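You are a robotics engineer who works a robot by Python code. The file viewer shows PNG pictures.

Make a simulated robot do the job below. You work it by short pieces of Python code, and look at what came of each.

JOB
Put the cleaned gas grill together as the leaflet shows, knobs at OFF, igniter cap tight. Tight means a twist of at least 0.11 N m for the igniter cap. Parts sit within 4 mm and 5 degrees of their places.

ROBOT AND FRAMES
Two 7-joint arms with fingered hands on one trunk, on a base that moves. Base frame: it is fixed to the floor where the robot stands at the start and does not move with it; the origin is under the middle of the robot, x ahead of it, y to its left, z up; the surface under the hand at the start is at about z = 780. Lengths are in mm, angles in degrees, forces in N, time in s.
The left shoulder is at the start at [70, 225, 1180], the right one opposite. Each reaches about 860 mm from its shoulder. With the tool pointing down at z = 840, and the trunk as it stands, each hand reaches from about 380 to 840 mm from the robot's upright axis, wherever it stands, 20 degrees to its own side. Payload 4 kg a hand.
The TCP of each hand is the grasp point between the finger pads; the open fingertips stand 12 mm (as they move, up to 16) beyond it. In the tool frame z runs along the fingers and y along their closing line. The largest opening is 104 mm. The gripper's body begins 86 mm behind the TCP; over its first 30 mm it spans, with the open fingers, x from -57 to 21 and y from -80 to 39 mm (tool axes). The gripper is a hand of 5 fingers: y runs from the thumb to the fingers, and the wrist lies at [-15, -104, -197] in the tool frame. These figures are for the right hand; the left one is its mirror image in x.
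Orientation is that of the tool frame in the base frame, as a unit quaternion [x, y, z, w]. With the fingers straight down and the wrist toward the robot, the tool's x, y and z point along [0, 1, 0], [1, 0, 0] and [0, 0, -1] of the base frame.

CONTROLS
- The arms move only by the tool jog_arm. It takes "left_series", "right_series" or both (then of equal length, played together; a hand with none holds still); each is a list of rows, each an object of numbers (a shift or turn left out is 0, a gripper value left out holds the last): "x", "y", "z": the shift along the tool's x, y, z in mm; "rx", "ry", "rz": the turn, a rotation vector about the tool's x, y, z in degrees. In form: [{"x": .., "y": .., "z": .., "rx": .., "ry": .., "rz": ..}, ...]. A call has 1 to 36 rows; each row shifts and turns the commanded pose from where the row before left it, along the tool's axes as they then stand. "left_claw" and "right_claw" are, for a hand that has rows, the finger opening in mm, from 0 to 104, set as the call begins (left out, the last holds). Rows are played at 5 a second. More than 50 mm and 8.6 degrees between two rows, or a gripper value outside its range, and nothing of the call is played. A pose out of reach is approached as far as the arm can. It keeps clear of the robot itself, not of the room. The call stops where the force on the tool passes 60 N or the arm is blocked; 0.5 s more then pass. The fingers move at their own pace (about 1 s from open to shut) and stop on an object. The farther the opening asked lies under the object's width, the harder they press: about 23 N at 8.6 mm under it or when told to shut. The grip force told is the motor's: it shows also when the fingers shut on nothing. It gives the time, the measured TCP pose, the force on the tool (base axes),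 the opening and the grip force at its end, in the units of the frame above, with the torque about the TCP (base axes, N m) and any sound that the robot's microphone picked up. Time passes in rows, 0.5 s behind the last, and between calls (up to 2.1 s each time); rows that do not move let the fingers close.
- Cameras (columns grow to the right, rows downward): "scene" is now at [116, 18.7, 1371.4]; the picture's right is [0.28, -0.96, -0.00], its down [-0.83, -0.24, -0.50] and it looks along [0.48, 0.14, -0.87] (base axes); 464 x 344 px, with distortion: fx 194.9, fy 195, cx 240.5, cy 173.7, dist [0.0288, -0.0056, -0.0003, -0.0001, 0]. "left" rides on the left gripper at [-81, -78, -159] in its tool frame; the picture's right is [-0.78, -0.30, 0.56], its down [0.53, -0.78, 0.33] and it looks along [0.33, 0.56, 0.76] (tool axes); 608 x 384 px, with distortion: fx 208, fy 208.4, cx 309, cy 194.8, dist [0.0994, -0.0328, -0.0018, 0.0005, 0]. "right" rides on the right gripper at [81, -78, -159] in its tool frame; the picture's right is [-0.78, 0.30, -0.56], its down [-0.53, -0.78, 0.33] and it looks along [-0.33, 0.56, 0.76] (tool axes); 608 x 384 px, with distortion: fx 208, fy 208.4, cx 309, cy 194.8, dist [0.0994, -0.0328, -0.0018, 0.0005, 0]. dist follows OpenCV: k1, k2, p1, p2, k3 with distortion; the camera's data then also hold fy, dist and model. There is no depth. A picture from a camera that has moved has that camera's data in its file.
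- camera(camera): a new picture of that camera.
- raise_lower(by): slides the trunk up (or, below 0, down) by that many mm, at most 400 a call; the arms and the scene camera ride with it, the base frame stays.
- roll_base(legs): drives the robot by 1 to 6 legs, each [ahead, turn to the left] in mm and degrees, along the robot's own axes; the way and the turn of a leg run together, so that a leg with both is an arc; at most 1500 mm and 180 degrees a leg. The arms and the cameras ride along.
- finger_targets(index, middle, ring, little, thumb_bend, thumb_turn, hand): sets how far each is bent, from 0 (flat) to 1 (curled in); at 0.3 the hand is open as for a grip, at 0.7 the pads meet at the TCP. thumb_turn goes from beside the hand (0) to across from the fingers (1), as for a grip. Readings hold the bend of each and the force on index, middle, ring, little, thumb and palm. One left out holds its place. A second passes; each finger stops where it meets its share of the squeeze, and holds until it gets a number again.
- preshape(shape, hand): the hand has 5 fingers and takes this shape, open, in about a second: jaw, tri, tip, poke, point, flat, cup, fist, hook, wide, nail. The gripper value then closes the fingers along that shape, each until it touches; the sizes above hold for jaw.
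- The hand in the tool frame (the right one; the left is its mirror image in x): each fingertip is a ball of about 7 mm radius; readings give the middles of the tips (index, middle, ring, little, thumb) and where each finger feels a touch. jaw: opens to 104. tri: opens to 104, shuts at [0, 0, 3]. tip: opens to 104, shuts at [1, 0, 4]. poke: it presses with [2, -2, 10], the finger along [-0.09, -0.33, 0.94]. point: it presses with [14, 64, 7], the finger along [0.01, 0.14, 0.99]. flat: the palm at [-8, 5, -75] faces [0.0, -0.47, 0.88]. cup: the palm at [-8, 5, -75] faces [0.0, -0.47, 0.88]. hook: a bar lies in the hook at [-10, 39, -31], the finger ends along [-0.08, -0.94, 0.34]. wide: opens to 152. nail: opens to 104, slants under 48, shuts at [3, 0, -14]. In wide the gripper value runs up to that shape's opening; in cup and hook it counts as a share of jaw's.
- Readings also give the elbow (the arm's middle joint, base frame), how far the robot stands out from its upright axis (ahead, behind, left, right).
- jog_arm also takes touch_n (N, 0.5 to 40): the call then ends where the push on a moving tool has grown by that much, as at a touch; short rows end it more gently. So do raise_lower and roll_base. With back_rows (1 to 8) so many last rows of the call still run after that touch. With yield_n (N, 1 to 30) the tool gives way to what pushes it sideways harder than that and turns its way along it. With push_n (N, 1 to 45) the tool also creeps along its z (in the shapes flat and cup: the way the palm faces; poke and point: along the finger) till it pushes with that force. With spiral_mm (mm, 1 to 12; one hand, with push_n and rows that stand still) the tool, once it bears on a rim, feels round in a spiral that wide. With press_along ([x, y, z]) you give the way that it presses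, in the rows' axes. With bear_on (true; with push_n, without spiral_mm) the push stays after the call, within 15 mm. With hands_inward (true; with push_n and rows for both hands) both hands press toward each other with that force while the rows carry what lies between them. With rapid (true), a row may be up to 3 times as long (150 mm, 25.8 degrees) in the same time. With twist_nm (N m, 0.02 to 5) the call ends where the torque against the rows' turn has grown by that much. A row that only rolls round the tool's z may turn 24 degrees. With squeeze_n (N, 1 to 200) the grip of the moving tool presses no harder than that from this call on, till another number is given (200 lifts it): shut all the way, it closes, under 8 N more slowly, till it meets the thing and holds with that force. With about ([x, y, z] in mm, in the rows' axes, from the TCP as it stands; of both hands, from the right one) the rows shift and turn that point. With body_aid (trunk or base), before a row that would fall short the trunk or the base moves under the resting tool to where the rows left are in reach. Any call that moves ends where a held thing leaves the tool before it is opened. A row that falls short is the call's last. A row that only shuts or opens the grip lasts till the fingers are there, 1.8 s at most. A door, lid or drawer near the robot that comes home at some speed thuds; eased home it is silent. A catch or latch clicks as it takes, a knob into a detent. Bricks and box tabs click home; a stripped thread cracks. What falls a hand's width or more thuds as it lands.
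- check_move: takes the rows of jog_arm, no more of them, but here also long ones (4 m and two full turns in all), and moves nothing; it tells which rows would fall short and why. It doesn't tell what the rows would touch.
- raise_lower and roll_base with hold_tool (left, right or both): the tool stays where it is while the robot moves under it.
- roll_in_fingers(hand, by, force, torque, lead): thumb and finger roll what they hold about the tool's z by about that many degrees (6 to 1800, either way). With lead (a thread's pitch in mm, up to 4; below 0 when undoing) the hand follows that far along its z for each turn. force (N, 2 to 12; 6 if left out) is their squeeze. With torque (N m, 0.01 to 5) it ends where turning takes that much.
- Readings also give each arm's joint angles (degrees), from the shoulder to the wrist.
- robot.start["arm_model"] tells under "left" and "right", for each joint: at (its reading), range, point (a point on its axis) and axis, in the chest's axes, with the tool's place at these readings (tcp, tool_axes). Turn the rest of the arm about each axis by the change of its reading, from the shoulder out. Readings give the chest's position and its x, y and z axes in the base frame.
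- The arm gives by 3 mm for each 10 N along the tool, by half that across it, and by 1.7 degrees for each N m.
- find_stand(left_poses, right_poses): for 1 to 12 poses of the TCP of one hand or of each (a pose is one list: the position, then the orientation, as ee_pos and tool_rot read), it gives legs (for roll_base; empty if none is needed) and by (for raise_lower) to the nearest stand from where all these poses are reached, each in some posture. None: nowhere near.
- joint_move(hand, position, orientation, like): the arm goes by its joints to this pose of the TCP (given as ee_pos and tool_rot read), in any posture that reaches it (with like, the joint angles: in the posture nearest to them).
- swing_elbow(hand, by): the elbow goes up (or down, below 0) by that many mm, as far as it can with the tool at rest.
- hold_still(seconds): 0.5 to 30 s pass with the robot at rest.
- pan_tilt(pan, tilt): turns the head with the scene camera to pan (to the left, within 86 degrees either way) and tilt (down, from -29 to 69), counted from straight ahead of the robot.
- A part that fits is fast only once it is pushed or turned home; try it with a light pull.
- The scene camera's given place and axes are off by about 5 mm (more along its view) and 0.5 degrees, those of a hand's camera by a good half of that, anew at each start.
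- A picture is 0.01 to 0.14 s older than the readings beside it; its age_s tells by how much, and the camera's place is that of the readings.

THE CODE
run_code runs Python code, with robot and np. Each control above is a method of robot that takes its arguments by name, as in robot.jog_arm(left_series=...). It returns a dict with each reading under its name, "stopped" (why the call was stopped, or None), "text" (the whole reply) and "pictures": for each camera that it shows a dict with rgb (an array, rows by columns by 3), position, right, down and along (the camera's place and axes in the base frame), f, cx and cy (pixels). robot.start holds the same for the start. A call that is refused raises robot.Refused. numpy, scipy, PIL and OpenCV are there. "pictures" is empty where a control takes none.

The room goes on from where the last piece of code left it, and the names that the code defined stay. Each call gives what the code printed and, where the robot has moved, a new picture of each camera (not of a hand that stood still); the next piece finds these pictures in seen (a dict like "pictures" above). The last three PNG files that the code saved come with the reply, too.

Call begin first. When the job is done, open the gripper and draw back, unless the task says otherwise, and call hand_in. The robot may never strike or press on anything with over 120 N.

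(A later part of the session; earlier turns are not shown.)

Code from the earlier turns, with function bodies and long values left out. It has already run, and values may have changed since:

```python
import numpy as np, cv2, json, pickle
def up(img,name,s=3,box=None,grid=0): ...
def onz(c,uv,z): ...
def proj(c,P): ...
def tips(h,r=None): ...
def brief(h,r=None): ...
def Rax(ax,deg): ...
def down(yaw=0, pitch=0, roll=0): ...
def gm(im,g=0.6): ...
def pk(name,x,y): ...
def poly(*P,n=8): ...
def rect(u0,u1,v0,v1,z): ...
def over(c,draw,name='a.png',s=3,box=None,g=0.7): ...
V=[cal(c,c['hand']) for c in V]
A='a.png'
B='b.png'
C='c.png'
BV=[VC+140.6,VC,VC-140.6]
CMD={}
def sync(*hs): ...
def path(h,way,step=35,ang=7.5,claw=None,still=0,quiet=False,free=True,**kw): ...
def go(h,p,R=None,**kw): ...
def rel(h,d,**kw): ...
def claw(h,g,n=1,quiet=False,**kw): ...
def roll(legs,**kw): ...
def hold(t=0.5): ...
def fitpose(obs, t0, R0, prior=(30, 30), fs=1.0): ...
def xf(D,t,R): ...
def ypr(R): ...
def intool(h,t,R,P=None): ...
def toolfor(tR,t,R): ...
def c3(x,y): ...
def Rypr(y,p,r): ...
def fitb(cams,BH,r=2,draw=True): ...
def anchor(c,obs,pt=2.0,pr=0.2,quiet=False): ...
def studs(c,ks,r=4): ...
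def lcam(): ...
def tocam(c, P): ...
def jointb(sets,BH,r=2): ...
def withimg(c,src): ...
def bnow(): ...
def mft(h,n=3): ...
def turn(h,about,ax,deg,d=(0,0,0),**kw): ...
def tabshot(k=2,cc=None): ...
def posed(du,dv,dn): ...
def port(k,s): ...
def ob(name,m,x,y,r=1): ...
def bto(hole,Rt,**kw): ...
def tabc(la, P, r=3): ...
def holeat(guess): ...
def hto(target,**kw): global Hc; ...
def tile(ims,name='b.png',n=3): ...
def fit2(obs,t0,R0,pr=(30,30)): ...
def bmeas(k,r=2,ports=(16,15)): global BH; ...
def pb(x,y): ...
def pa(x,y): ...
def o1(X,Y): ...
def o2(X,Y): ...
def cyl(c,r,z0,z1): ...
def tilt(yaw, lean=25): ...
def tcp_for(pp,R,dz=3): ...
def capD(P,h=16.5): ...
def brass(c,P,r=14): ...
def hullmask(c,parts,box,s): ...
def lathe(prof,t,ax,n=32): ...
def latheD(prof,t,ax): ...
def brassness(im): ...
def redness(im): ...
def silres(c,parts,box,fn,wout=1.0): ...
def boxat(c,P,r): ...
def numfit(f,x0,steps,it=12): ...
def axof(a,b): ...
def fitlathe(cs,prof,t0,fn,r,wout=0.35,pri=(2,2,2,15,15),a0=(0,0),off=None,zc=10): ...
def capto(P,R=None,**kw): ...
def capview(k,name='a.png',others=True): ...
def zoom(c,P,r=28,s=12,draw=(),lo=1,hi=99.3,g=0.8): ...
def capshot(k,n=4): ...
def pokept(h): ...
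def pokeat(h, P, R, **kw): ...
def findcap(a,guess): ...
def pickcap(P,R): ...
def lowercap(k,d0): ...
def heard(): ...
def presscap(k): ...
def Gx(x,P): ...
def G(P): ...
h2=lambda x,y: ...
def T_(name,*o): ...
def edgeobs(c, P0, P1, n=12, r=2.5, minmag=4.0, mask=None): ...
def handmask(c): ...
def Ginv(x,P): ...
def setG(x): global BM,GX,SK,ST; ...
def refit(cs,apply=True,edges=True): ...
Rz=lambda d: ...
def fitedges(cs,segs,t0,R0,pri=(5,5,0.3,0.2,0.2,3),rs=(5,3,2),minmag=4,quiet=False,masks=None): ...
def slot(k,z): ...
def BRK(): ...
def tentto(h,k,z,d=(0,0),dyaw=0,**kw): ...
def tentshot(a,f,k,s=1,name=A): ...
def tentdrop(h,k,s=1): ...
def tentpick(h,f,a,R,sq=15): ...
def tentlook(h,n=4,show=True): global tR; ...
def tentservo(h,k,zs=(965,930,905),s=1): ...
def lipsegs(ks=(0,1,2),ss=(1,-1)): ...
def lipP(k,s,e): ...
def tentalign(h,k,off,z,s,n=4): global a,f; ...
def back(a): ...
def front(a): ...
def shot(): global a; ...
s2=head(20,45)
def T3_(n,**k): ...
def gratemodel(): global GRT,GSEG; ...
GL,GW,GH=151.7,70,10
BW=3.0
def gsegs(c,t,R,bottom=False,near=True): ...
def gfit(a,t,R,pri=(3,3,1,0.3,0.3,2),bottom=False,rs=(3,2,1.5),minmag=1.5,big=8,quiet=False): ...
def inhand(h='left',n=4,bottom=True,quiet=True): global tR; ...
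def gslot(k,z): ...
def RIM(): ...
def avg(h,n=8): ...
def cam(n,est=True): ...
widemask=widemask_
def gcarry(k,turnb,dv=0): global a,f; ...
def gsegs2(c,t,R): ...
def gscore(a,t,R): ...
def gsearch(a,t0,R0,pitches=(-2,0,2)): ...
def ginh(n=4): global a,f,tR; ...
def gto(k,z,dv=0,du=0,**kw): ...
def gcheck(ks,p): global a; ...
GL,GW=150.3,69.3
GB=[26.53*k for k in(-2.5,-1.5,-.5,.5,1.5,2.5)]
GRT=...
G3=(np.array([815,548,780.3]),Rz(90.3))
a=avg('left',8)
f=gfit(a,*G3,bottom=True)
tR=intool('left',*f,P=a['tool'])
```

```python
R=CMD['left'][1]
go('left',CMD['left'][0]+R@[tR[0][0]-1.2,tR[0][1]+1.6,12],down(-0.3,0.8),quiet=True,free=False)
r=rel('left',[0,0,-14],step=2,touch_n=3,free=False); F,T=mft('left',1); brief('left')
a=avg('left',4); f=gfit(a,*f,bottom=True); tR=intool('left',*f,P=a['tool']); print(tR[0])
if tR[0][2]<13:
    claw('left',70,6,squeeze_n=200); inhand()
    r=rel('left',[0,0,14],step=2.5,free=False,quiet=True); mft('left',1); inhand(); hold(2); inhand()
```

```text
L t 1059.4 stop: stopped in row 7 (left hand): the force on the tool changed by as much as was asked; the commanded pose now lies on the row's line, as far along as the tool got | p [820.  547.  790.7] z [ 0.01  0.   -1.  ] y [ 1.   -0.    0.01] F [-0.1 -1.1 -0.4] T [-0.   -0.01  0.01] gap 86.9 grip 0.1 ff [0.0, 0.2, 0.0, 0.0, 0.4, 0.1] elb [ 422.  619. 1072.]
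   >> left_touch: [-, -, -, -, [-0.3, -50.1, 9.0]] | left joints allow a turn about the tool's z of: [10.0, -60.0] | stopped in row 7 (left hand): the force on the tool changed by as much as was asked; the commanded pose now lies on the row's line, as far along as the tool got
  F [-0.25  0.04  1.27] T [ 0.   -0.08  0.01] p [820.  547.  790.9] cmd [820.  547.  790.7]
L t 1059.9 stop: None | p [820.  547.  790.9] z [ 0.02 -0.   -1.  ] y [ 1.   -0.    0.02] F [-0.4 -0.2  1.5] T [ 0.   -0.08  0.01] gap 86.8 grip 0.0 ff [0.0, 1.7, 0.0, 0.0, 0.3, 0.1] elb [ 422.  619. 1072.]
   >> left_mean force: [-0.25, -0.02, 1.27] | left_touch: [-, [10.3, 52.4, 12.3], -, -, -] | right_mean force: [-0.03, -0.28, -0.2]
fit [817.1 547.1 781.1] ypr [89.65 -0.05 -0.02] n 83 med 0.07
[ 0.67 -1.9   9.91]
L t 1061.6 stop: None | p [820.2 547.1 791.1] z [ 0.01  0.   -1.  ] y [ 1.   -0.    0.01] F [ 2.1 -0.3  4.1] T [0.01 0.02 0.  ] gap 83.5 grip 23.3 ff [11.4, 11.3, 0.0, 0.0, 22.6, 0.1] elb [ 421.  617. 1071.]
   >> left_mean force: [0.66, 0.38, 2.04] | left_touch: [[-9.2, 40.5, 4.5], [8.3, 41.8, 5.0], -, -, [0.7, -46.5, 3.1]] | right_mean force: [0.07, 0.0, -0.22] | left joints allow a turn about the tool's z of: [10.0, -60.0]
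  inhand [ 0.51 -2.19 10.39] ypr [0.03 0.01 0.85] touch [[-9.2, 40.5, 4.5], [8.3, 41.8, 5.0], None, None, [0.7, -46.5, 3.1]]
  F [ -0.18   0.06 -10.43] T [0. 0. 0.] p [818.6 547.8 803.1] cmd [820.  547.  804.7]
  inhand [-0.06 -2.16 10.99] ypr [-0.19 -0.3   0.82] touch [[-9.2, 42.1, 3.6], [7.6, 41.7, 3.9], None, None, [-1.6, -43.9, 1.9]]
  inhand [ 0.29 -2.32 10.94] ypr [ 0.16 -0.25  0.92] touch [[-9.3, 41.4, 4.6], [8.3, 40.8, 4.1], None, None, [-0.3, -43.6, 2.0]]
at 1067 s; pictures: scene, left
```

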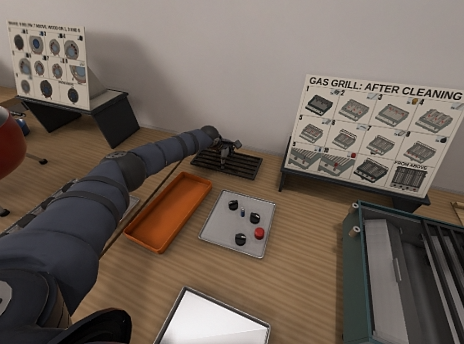

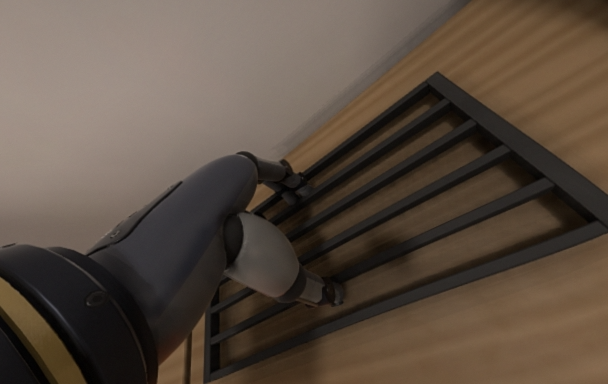

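```python
r=rel('left',[0,0,-9],step=2.5,free=False,quiet=True); mft('left',1)
for i in range(5):
    rel('left',[0,0,-1.6],quiet=True,free=False); F,T=mft('left',1)
    if F[2]>-3: break
sA=avg('scene',3)
over(sA,[],A,5,box=(100,130,290,290),g=0.8); over(s2,[],B,5,box=(100,130,290,290),g=0.8)
print(s2['position'],sA['position'])
cands=[(i,c) for i,c in enumerate(V) if c.get('hand')!='scene' and all(8<q[0]<600 and 8<q[1]<376 and not handmask(c)[int(q[1]),int(q[0])] for q in proj(c,[[690,570,800],[380,570,800]]))]
print([(i,c['position'].round(0).tolist()) for i,c in cands])
```

```text
F [  0.36  -0.22 -10.08] T [-0.03 -0.04  0.01] p [818.5 548.4 794. ] cmd [820.  547.  795.7]
  F [ -0.18  -0.02 -10.17] T [ 0.03 -0.01 -0.01] p [817.3 546.9 792.7] cmd [820.  547.  794.1]
  F [-0.14 -0.11 -8.96] T [ 0.01 -0.05  0.01] p [817.5 548.3 792.8] cmd [820.  547.  792.5]
  F [ 0.23  0.16 -7.21] T [ 0.01 -0.05  0.08] p [817.5 548.1 792.6] cmd [820.  547.  790.9]
  F [ 0.25  1.74 -4.6 ] T [-0.02 -0.08  0.07] p [818.6 546.7 792.7] cmd [820.  547.  789.3]
  F [-0.05  2.41 -0.78] T [ 0.01 -0.02  0.08] p [818.6 546.3 792.6] cmd [820.  547.  787.7]
[ 228.62  269.64 1392.15] [ 203.72  269.78 1393.35]
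[(18, [425.0, -186.0, 1182.0])]
at 1073 s; pictures: scene, left, a.png, b.png
```

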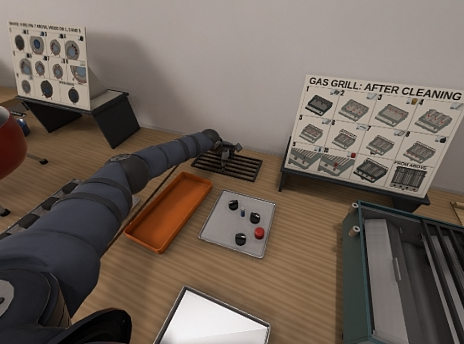

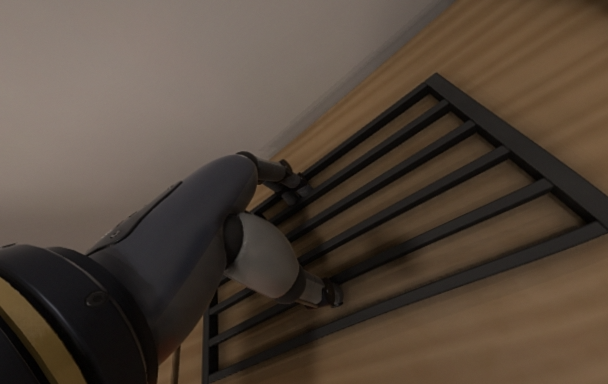

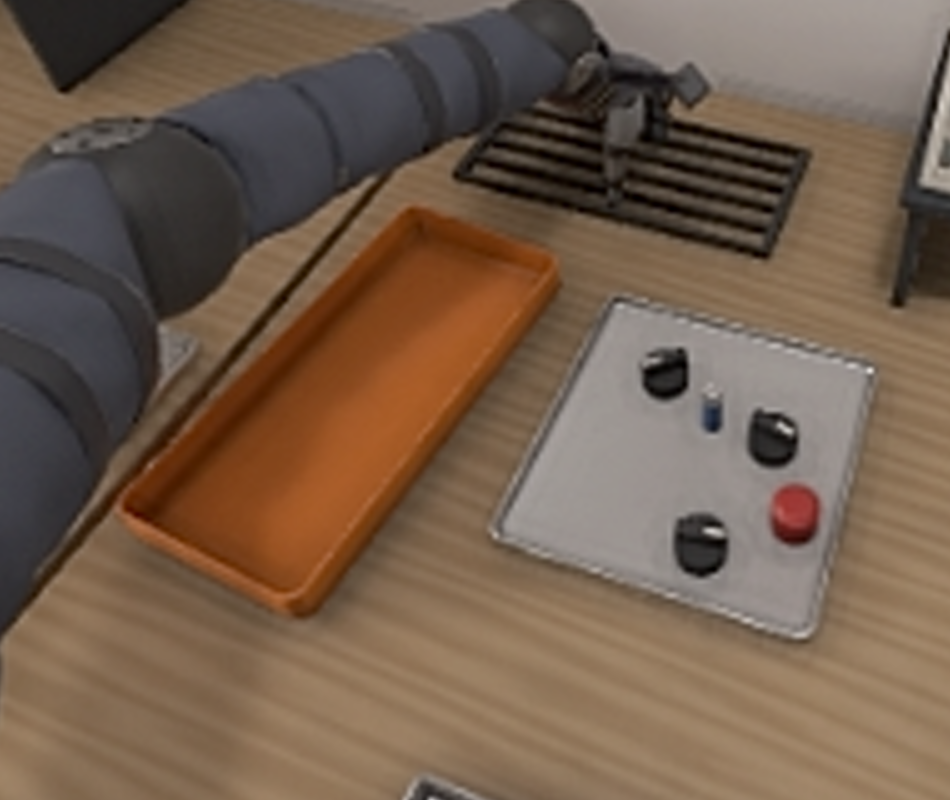

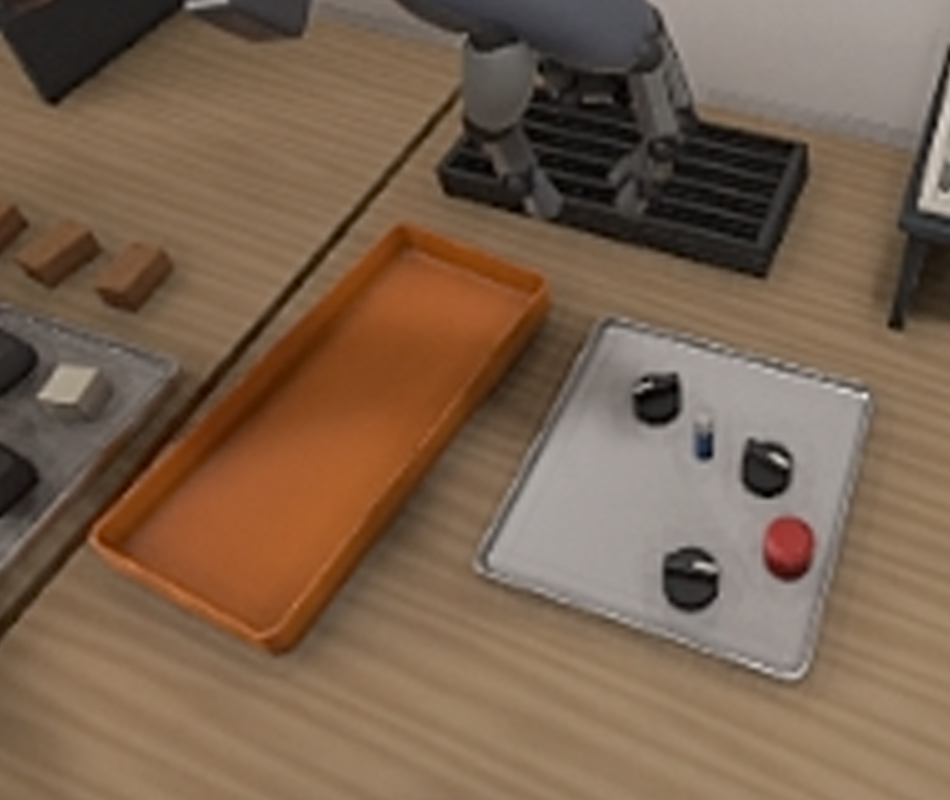

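```python
b0=onz(*pk(A,303,617),781); print('bottom near right',b0)
for z in (800,808,816):
    print(z,[onz(*pk(A,*q),z).round(0)[:2] for q in [(285,606),(116,503),(412,203),(562,252)]])
b1=onz(*pk(A,561,288),781); print('bottom far right',b1)
print('grate check',onz(*pk(A,769,250),790),onz(*pk(A,455,172),790))
```

```text
bottom near right [362.61 588.09 781.  ]
800 [array([360., 593.]), array([382., 739.]), array([692., 704.]), array([682., 557.])]
808 [array([358., 588.]), array([380., 733.]), array([686., 698.]), array([676., 553.])]
816 [array([356., 584.]), array([378., 726.]), array([679., 692.]), array([669., 549.])]
bottom far right [660.55 550.09 781.  ]
grate check [749.29 398.15 790.  ] [748.76 695.48 790.  ]
at 1073 s; pictures: none, as the robot has not moved
```

```python
claw('left',87,4,quiet=True); a,f=inhand(); R=CMD['left'][1]; sync('left')
rel('left',[0,0,2],quiet=True,free=False); rel('left',R@[tR[0][0]-1.2,tR[0][1]+1.8,0],quiet=True,free=False)
r=rel('left',[0,0,-7],step=1.5,touch_n=3,free=False,quiet=True); mft('left',1)
claw('left',70,6,squeeze_n=200,quiet=True); inhand()
p=CMD['left'][0]
r=go('left',[p[0],p[1],832],step=6,free=False,quiet=True); mft('left',1); inhand()
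if not r['stopped']:
    r=go('left',[612,632,832],step=12,free=False); inhand()
    r=rel('left',[0,0,-22],step=2.5,touch_n=4,free=False); mft('left',1)
```

```text
inhand [ 0.15 -2.32 11.23] ypr [-0.02 -0.03  0.88] touch [None, None, None, None, [0.5, -47.6, 4.6]]
L t 1078.6 stop: stopped in row 3 (left hand): the force on the tool changed by as much as was asked; the commanded pose now lies on the row's line, as far along as the tool got | p [817.9 546.3 791.6] z [ 0.01  0.   -1.  ] y [ 1.   -0.    0.01] F [-0.   0.7  1.8] T [ 0.02 -0.   -0.01] gap 89.9 grip 6.1 ff [1.7, 2.8, 0.0, 0.0, 4.3, 0.1] elb [ 420.  618. 1072.]
   >> left_touch: [[-9.0, 40.5, 3.3], [9.0, 42.6, 5.0], -, -, [0.0, -45.7, 2.1]] | left joints allow a turn about the tool's z of: [10.0, -60.0] | stopped in row 3 (left hand): the force on the tool changed by as much as was asked; the commanded pose now lies on the row's line, as far along as the tool got
  F [-0.36  0.64  2.57] T [ 0.   -0.03  0.04] p [818.  546.2 791.7] cmd [817.9 546.3 791.6]
  inhand [ 0.93 -2.57 10.15] ypr [0.02 0.04 0.84] touch [[-9.1, 40.6, 4.1], [8.6, 41.6, 5.8], None, None, [0.1, -46.4, 2.3]]
  F [ -0.43   0.19 -10.21] T [0.01 0.01 0.05] p [817.3 546.8 831.1] cmd [817.9 546.3 832. ]
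  inhand [ 0.52 -2.2  10.85] ypr [ 0.05 -0.76  0.77] touch [[-9.1, 41.0, 4.2], [7.4, 41.4, 3.9], None, None, [-0.4, -44.0, 0.8]]
L t 1087.7 stop: None | p [609.9 631.  829.8] z [ 0.01  0.   -1.  ] y [ 1.   -0.    0.01] F [-0.3 -0.2 -9.7] T [-0.   -0.06  0.02] gap 86.9 grip 23.0 ff [10.2, 10.0, 0.1, 0.0, 19.6, 0.0] elb [ 241.  781. 1125.]
   >> left_touch: [[-8.1, 40.6, 5.3], [9.1, 41.6, 5.2], -, -, [-0.9, -45.0, 0.9]] | left joints allow a turn about the tool's z of: [20.0, -150.0]
  inhand [ 0.29 -2.47 12.14] ypr [-0.96 -0.85  0.79] touch [[-8.1, 40.6, 5.3], [9.1, 41.6, 5.2], None, None, [-0.9, -45.0, 0.9]]
L t 1088.9 stop: stopped in row 4 (left hand): the force on the tool changed by as much as was asked; the commanded pose now lies on the row's line, as far along as the tool got | p [611.4 631.8 828. ] z [ 0.01  0.   -1.  ] y [ 1.   -0.    0.01] F [ 0.4 -0.1 -9.3] T [0.05 0.02 0.  ] gap 85.5 grip 23.3 ff [10.6, 10.4, 0.0, 0.0, 20.3, 0.0] elb [ 242.  780. 1125.]
   >> left_touch: [[-9.2, 41.8, 4.8], [8.8, 41.0, 4.9], -, -, [-0.2, -44.9, 2.3]] | left joints allow a turn about the tool's z of: [20.0, -150.0] | stopped in row 4 (left hand): the force on the tool changed by as much as was asked; the commanded pose now lies on the row's line, as far along as the tool got
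  F [ 0.05 -0.04 -8.81] T [-0.01 -0.04  0.02] p [611.5 631.7 828. ] cmd [611.4 631.8 828. ]
at 1089 s; pictures: scene, left
```

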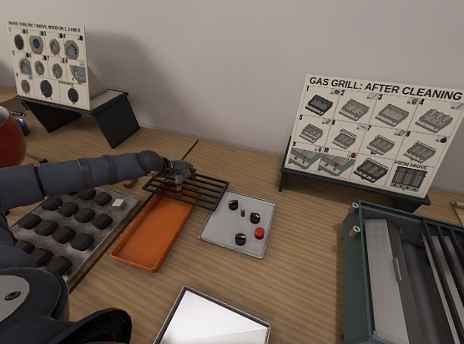

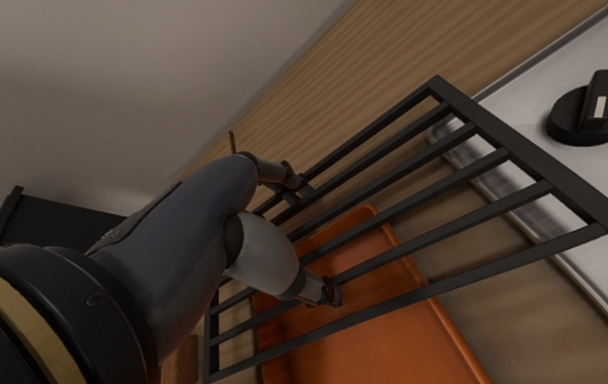

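```python
sB=avg('scene',4); over(sB,[],B,5,box=(100,130,290,290),g=0.8)
aL=avg('left',4); over(aL,[],C,3,box=(200,100,520,384),g=0.6)
print(onz(aL,(372,205),816), tips('left')[[0,1,4]])
```

```text
[610.6  574.47 816.  ] [[656.6  622.76 822.87]
 [656.57 640.86 823.32]
 [560.63 632.86 823.24]]
at 1089 s; pictures: b.png, c.png
```

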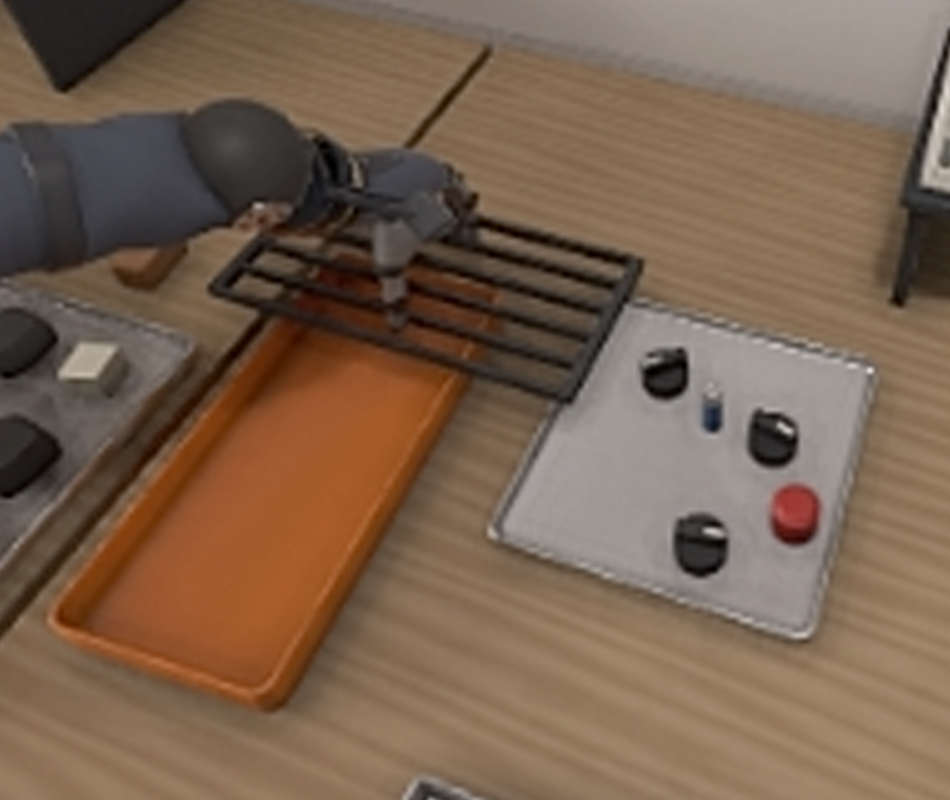

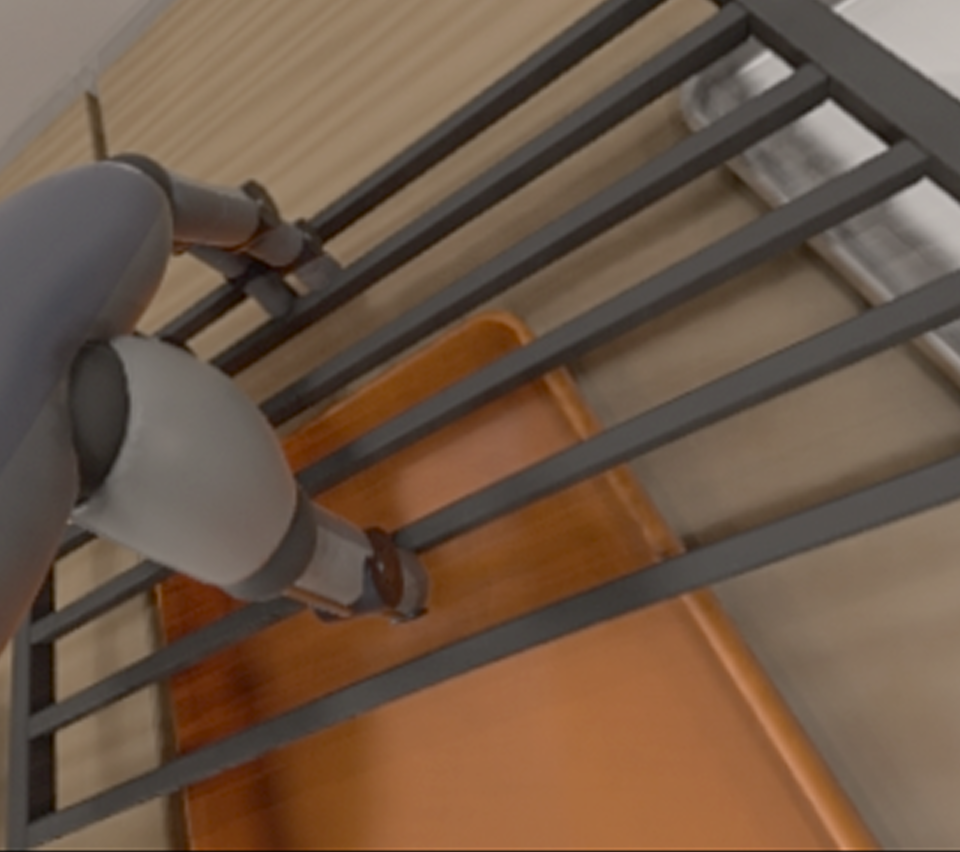

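```python
TRAY0=[onz(*pk(A,*q),816) for q in [(285,606),(116,503),(412,203),(562,252)]]
print([onz(*pk(B,*q),816).round(0)[:2] for q in [(265,699),(47,616),(502,289)]])
r=rel('left',[0,0,14],step=3,free=False,quiet=True); mft('left',1)
r=go('left',[555,648,CMD['left'][0][2]],step=8,free=False,quiet=True); inhand()
r=rel('left',[0,0,-16],step=2.5,touch_n=4,free=False,quiet=True)
for i in range(6):
    F,T=mft('left',1)
    if F[2]>-2: break
    rel('left',[0,0,-1.5],quiet=True,free=False)
a,f=inhand(quiet=False)
```

```text
[array([309., 562.]), array([307., 711.]), array([618., 576.])]
  F [ 0.34 -0.31 -9.92] T [ 0.   -0.03  0.03] p [612.3 633.9 839.9] cmd [611.4 631.8 842. ]
  inhand [ 0.72 -2.84 11.98] ypr [-0.29 -1.8   0.94] touch [[-8.1, 41.5, 4.3], [8.9, 41.8, 4.8], None, None, [0.4, -45.3, 2.0]]
L t 1095.5 stop: stopped in row 7 (left hand): the force on the tool changed by as much as was asked; the commanded pose now lies on the row's line, as far along as the tool got | p [555.5 649.4 828.4] z [ 0.02  0.   -1.  ] y [ 1.   -0.    0.02] F [-0.  -0.1 -9. ] T [ 0.03 -0.08  0.  ] gap 85.5 grip 23.1 ff [10.2, 9.6, 0.1, 0.1, 19.3, 0.0] elb [ 193.  794. 1152.]
   >> left_touch: [[-8.0, 39.9, 3.9], [8.1, 41.1, 4.9], -, -, [1.0, -44.4, 0.8]] | left joints allow a turn about the tool's z of: [10.0, -140.0] | stopped in row 7 (left hand): the force on the tool changed by as much as was asked; the commanded pose now lies on the row's line, as far along as the tool got
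  F [-0.1  -0.45 -8.66] T [ 0.02 -0.09 -0.01] p [555.6 649.4 828.4] cmd [555.5 649.4 828.4]
  F [ 1.18  1.36 -4.23] T [ 0.03 -0.11 -0.05] p [554.2 648.  827.2] cmd [555.5 649.4 826.9]
  F [-0.08  0.46 -1.64] T [ 0.   -0.07 -0.05] p [554.3 648.2 827.2] cmd [555.5 649.4 825.4]
fit [551.4 649.8 813.3] ypr [89.43  1.26 -0.17] n 87 med 0.29
  inhand [ 1.76 -2.88 14.05] ypr [ 0.13 -1.31  0.81] touch [[-8.0, 41.0, 4.7], [9.0, 41.0, 5.3], None, None, [0.6, -45.0, 1.7]]
at 1098 s; pictures: scene, left
```

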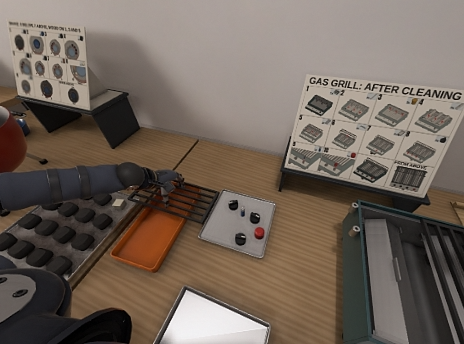

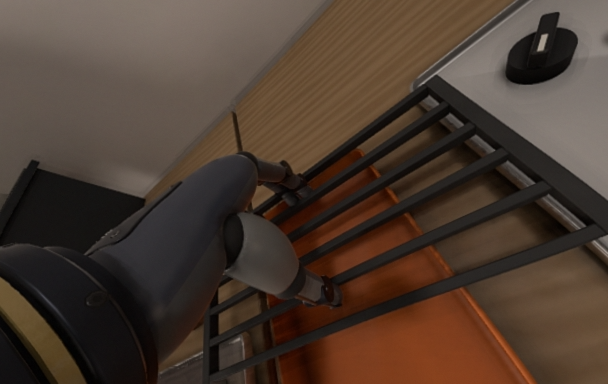

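```python
rel('left',[0,0,1.5],quiet=True,free=False); claw('left',86,4); a=avg('left',6); p,R=a['tool']; f=gsearch(a,p+R@[0.7,-2.6,12],Rz(89.5)); tR=intool('left',*f,P=a['tool']); print(tR[0])
R=CMD['left'][1]; r=rel('left',R@[tR[0][0]-1.2,0.5*(tR[0][1]+1.8),tR[0][2]-5.5],step=2,touch_n=3,free=False,still=1)
ginh(); over(a,xf(GRT,*f),A,2.6,box=(140,0,608,384),g=0.55)
if tR[0][2]<8.5:
    claw('left',70,6,squeeze_n=200); r=rel('left',[0,0,25],step=3,free=False,quiet=True); mft('left',1); ginh()
```

```text
L t 1101.3 stop: None | p [552.7 648.1 827.9] z [ 0.01  0.   -1.  ] y [ 1.   -0.    0.01] F [-0.4  0.6  0.8] T [ 0.01 -0.02  0.01] gap 84.8 grip 3.7 ff [1.8, 2.2, 0.1, 0.0, 4.3, 0.0] elb [ 197.  796. 1153.]
   >> left_mean force: [0.18, 0.33, -1.49] | left_touch: [[-9.4, 40.1, 4.3], [9.4, 39.8, 4.3], -, -, [-0.2, -44.7, 0.8]] | right_mean force: [0.06, -0.03, 0.07] | left joints allow a turn about the tool's z of: [10.0, -140.0]
gsearch [549.6 649.3 815.6] [89.81 -0.16 -0.26] score 90
[ 1.42 -3.14 11.84]
L t 1102.6 stop: stopped in row 4 (left hand): the force on the tool changed by as much as was asked; the commanded pose now lies on the row's line, as far along as the tool got | p [553.6 648.6 821.9] z [ 0.02  0.   -1.  ] y [ 1.   -0.    0.02] F [-1.7 -1.1  0.3] T [ 0.02 -0.13 -0.06] gap 82.4 grip 3.5 ff [0.9, 2.3, 0.0, 0.0, 3.5, 0.1] elb [ 197.  797. 1149.]
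   >> left_touch: [[-9.2, 39.2, 4.1], [9.6, 59.9, -2.7], -, -, [-0.6, -45.1, -5.1]] | left joints allow a turn about the tool's z of: [10.0, -140.0] | stopped in row 4 (left hand): the force on the tool changed by as much as was asked; the commanded pose now lies on the row's line, as far along as the tool got
gsearch [549.4 649.4 812. ] [89.53  1.89 -0.65] score 32
   inhand [ 1.9 -3.8  9.6] [-0.  -1.9  0.5]
at 1103 s; pictures: scene, left, a.png
```

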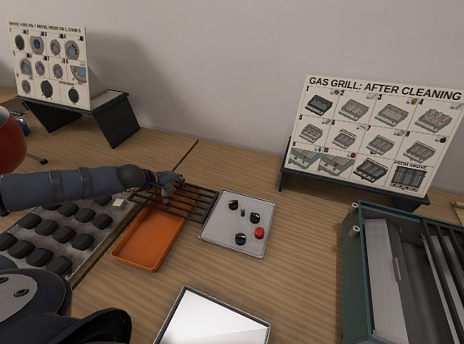

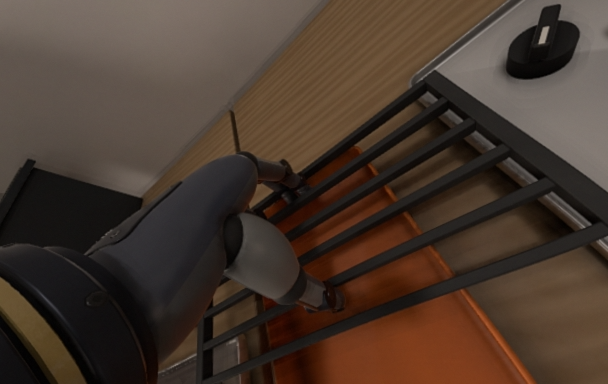

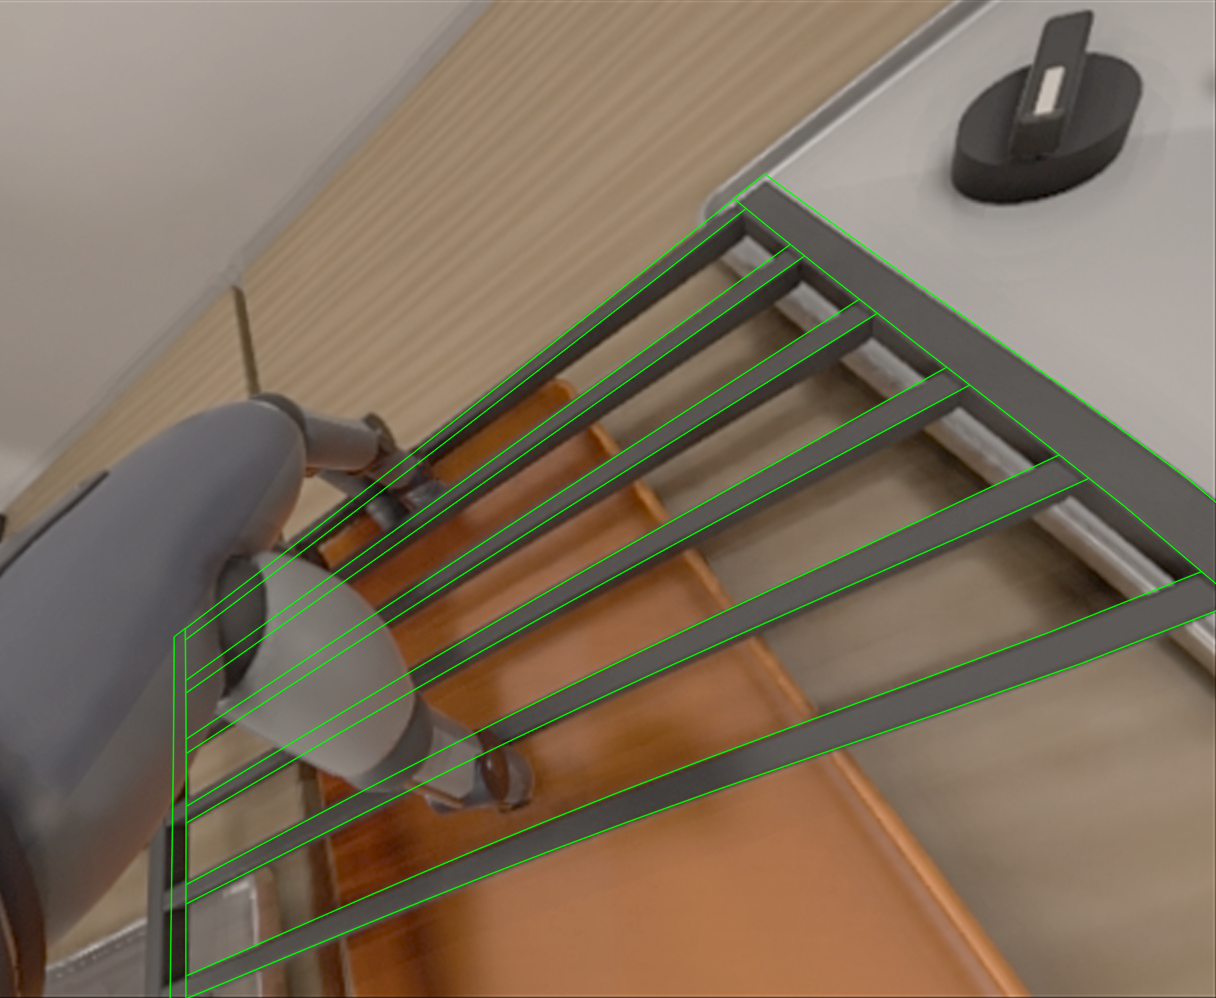

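```python
tR=(np.array([1.2,-2.8,5.8]),Rax([1,0,0],180.5)); ginh()
claw('left',70,6,squeeze_n=200); r=rel('left',[0,0,30],step=3,free=False,quiet=True); mft('left',1); ginh(); over(a,xf(GRT,*f),A,2.6,box=(140,0,608,384),g=0.55)
```

```text
gsearch [548.9 649.5 816. ] [89.76 -0.21 -0.34] score 83
   inhand [ 2.  -4.3  5.6] [-0.2  0.2  0.9]
L t 1104.2 stop: None | p [553.5 648.6 822.2] z [ 0.02  0.   -1.  ] y [ 1.   -0.    0.02] F [-3.6 -0.9 -0.5] T [ 0.   -0.17  0.  ] gap 82.9 grip 23.7 ff [10.7, 10.9, 0.0, 0.0, 24.7, 0.0] elb [ 198.  793. 1147.]
   >> left_mean force: [-2.77, -1.0, 0.1] | left_touch: [[-9.4, 39.5, 4.8], [9.0, 39.9, 4.7], -, -, [0.0, -46.2, -3.0]] | right_mean force: [0.0, -0.01, 0.17] | left joints allow a turn about the tool's z of: [10.0, -140.0]
  F [  0.15   0.05 -10.12] T [-0.04 -0.03 -0.01] p [555.8 649.1 851.6] cmd [553.6 648.6 851.9]
gsearch [551.4 650.1 844.9] [89.85  1.23  0.37] score 81
   inhand [ 2.  -3.4  6.7] [-0.3 -1.2  1.2]
at 1108 s; pictures: scene, left, a.png
```

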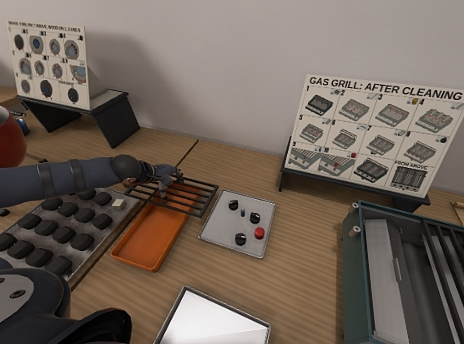

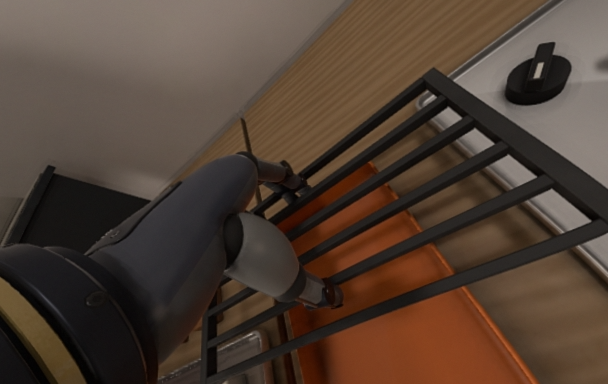

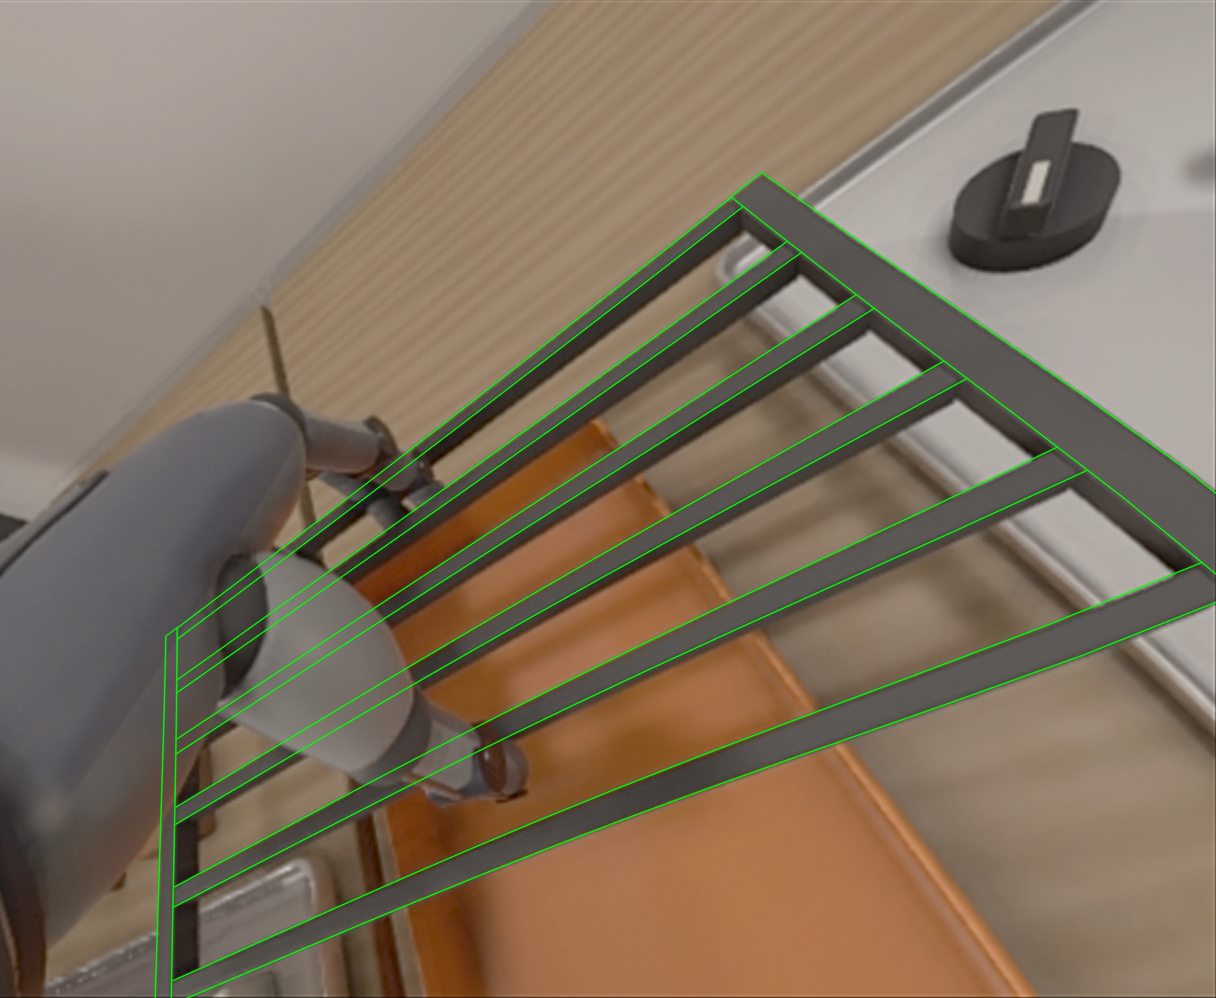

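```python
path('left',[([555,640,930],None),([490,460,1000],down(-30))],step=18,ang=3,quiet=True); ginh()
roll([[0,-16]]); ginh()
gto(0,990,dv=0.5,step=18,ang=3,quiet=True); hold(0.5); ginh()
gto(0,963,dv=0.5,step=6,ang=1,touch_n=3); hold(0.5); ginh(8); print(gslot(0,963)[0])
over(a,xf(GRT[:2],*f)+RIM()+BRK(),A,2.6,box=(140,0,608,384),g=0.55)
```

```text
gsearch [489.2 463.1 992.8] [61.02  3.29  1.36] score 81
   inhand [ 1.5 -3.4  7.4] [-1.  -3.   1.3]
base [ 69.75 241.83 -17.8 ] None chest z 1179.0 ['left_touch: [[-8.6, 40.3, 4.2], [7.2, 40.3, 3.6], -, -, [-0.1, -44.5, -0.9]]'] elbows [ 389.  712. 1153.] [ -36. -302. 1205.]
gsearch [534.4 334.1 993.3] [43.93  3.36  1.4 ] score 82
   inhand [ 1.8 -3.2  7.3] [-0.7 -3.   1.4]
gsearch [467.3  -2.5 988.5] [-2.14  1.4  -0.07] score 65
   inhand [ 1.5 -3.4  7.8] [ 0.2 -4.2  1.4]
L t 1120.3 stop: None | p [466.3  -7.7 969.2] z [ 0.07 -0.02 -1.  ] y [-0.02 -1.    0.02] F [  0.7  -0.2 -10.2] T [-0.02  0.01  0.02] gap 82.9 grip 23.0 ff [11.3, 11.2, 0.0, 0.0, 22.4, 0.1] elb [ 525.  402. 1100.]
   >> left_touch: [[-9.2, 39.5, 3.3], [7.3, 40.3, 3.9], -, -, [0.2, -44.8, 0.3]] | left joints allow a turn about the tool's z of: [140.0, -150.0]
gsearch [467.5  -3.4 961.6] [-0.95  0.28  0.2 ] score 64
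   inhand [ 1.2 -3.5  7.8] [-0.4 -4.4  1.6]
[468.12  -4.03 963.  ]
at 1121 s; pictures: scene, right, left, a.png
```

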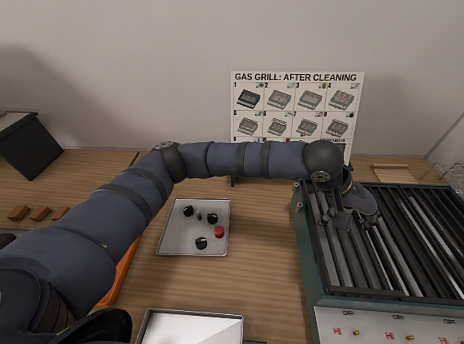

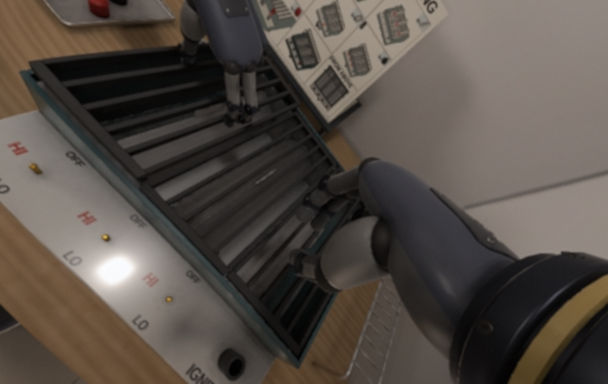

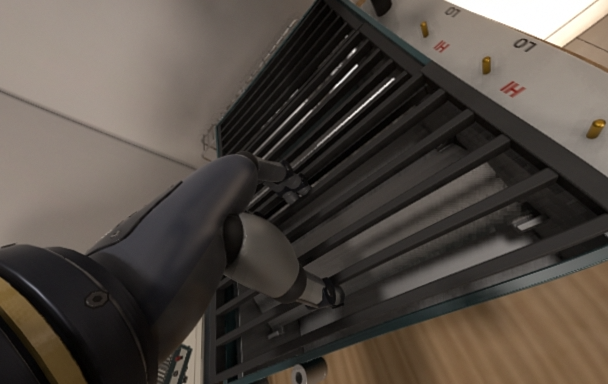

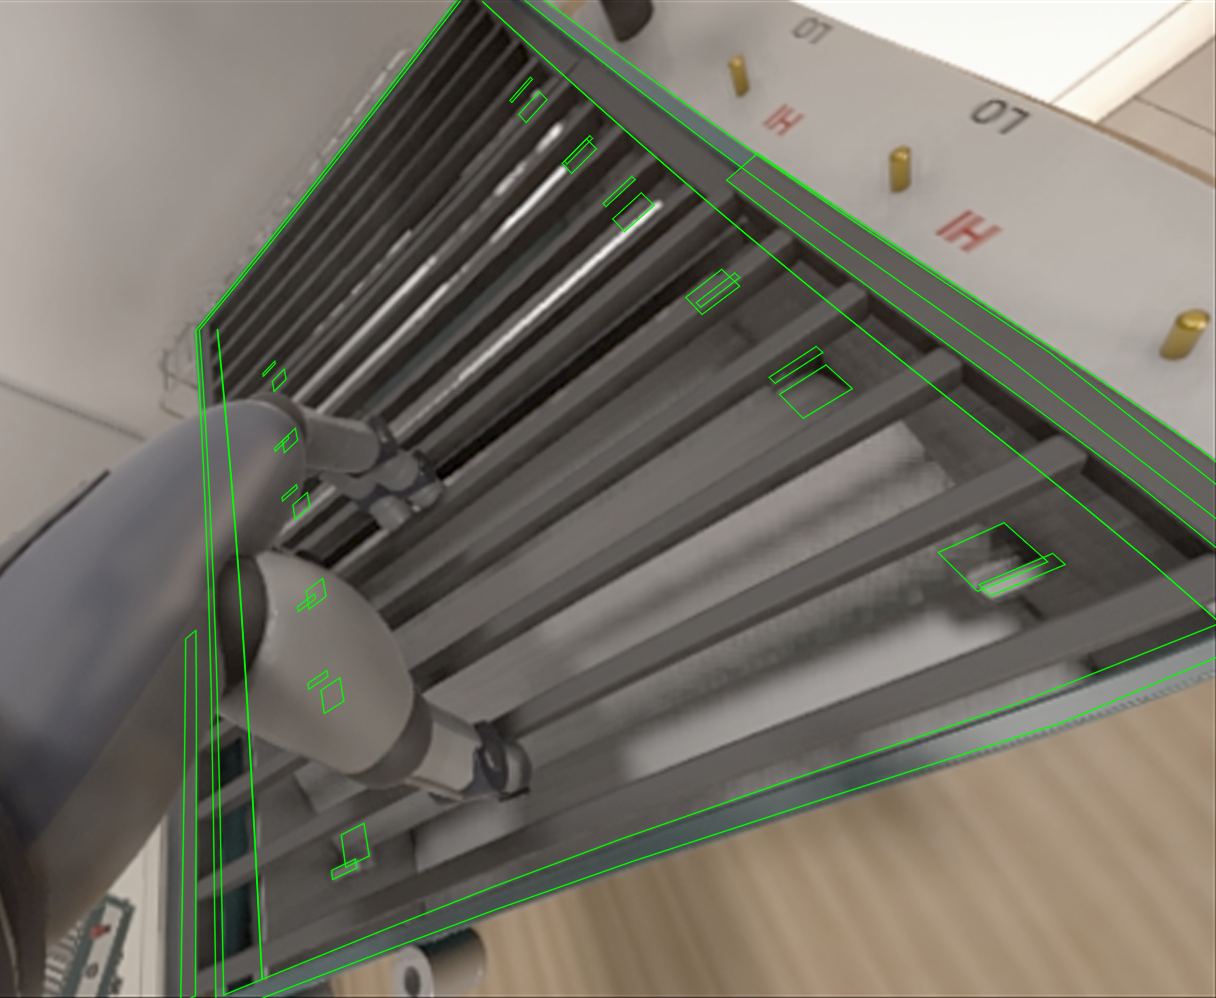

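```python
rel('left',[0.3,0.7,-6],quiet=True,free=False,step=3)
for i in range(7):
    rel('left',[0,0,-2.2],quiet=True,free=False); F,T=mft('left',1)
    if F[2]>-8.3: break
ginh(); over(a,xf(GRT[:2],*f)+RIM(),A,2.6,box=(140,0,608,384),g=0.55)
```

```text
F [-0.3   0.15 -9.98] T [-0.01  0.02 -0.01] p [465.9  -5.5 962. ] cmd [466.4  -6.2 962.2]
  F [-0.5   0.09 -9.84] T [-0.01  0.03 -0.02] p [467.   -6.2 959.6] cmd [466.4  -6.2 960. ]
  F [  0.16  -0.28 -10.04] T [-0.03  0.06  0.04] p [464.7  -6.6 958.7] cmd [466.4  -6.2 957.8]
  F [ -0.19  -0.09 -10.17] T [-0.02  0.01  0.03] p [465.7  -6.6 955.4] cmd [466.4  -6.2 955.6]
  F [  0.09   0.02 -10.56] T [-0.04  0.03  0.  ] p [465.2  -5.  953.2] cmd [466.4  -6.2 953.4]
  F [-0.04 -0.38 -9.85] T [-0.05  0.06  0.  ] p [466.2  -6.4 949.9] cmd [466.4  -6.2 951.2]
  F [ 0.41 -0.65 -8.41] T [-0.13 -0.    0.04] p [465.   -6.5 948.7] cmd [466.4  -6.2 949. ]
gsearch [467.3  -3.1 941.1] [-0.65 -0.18 -0.27] score 71
   inhand [ 1.3 -3.5  7.8] [-0.8 -3.8  1.4]
at 1130 s; pictures: scene, left, a.png
```

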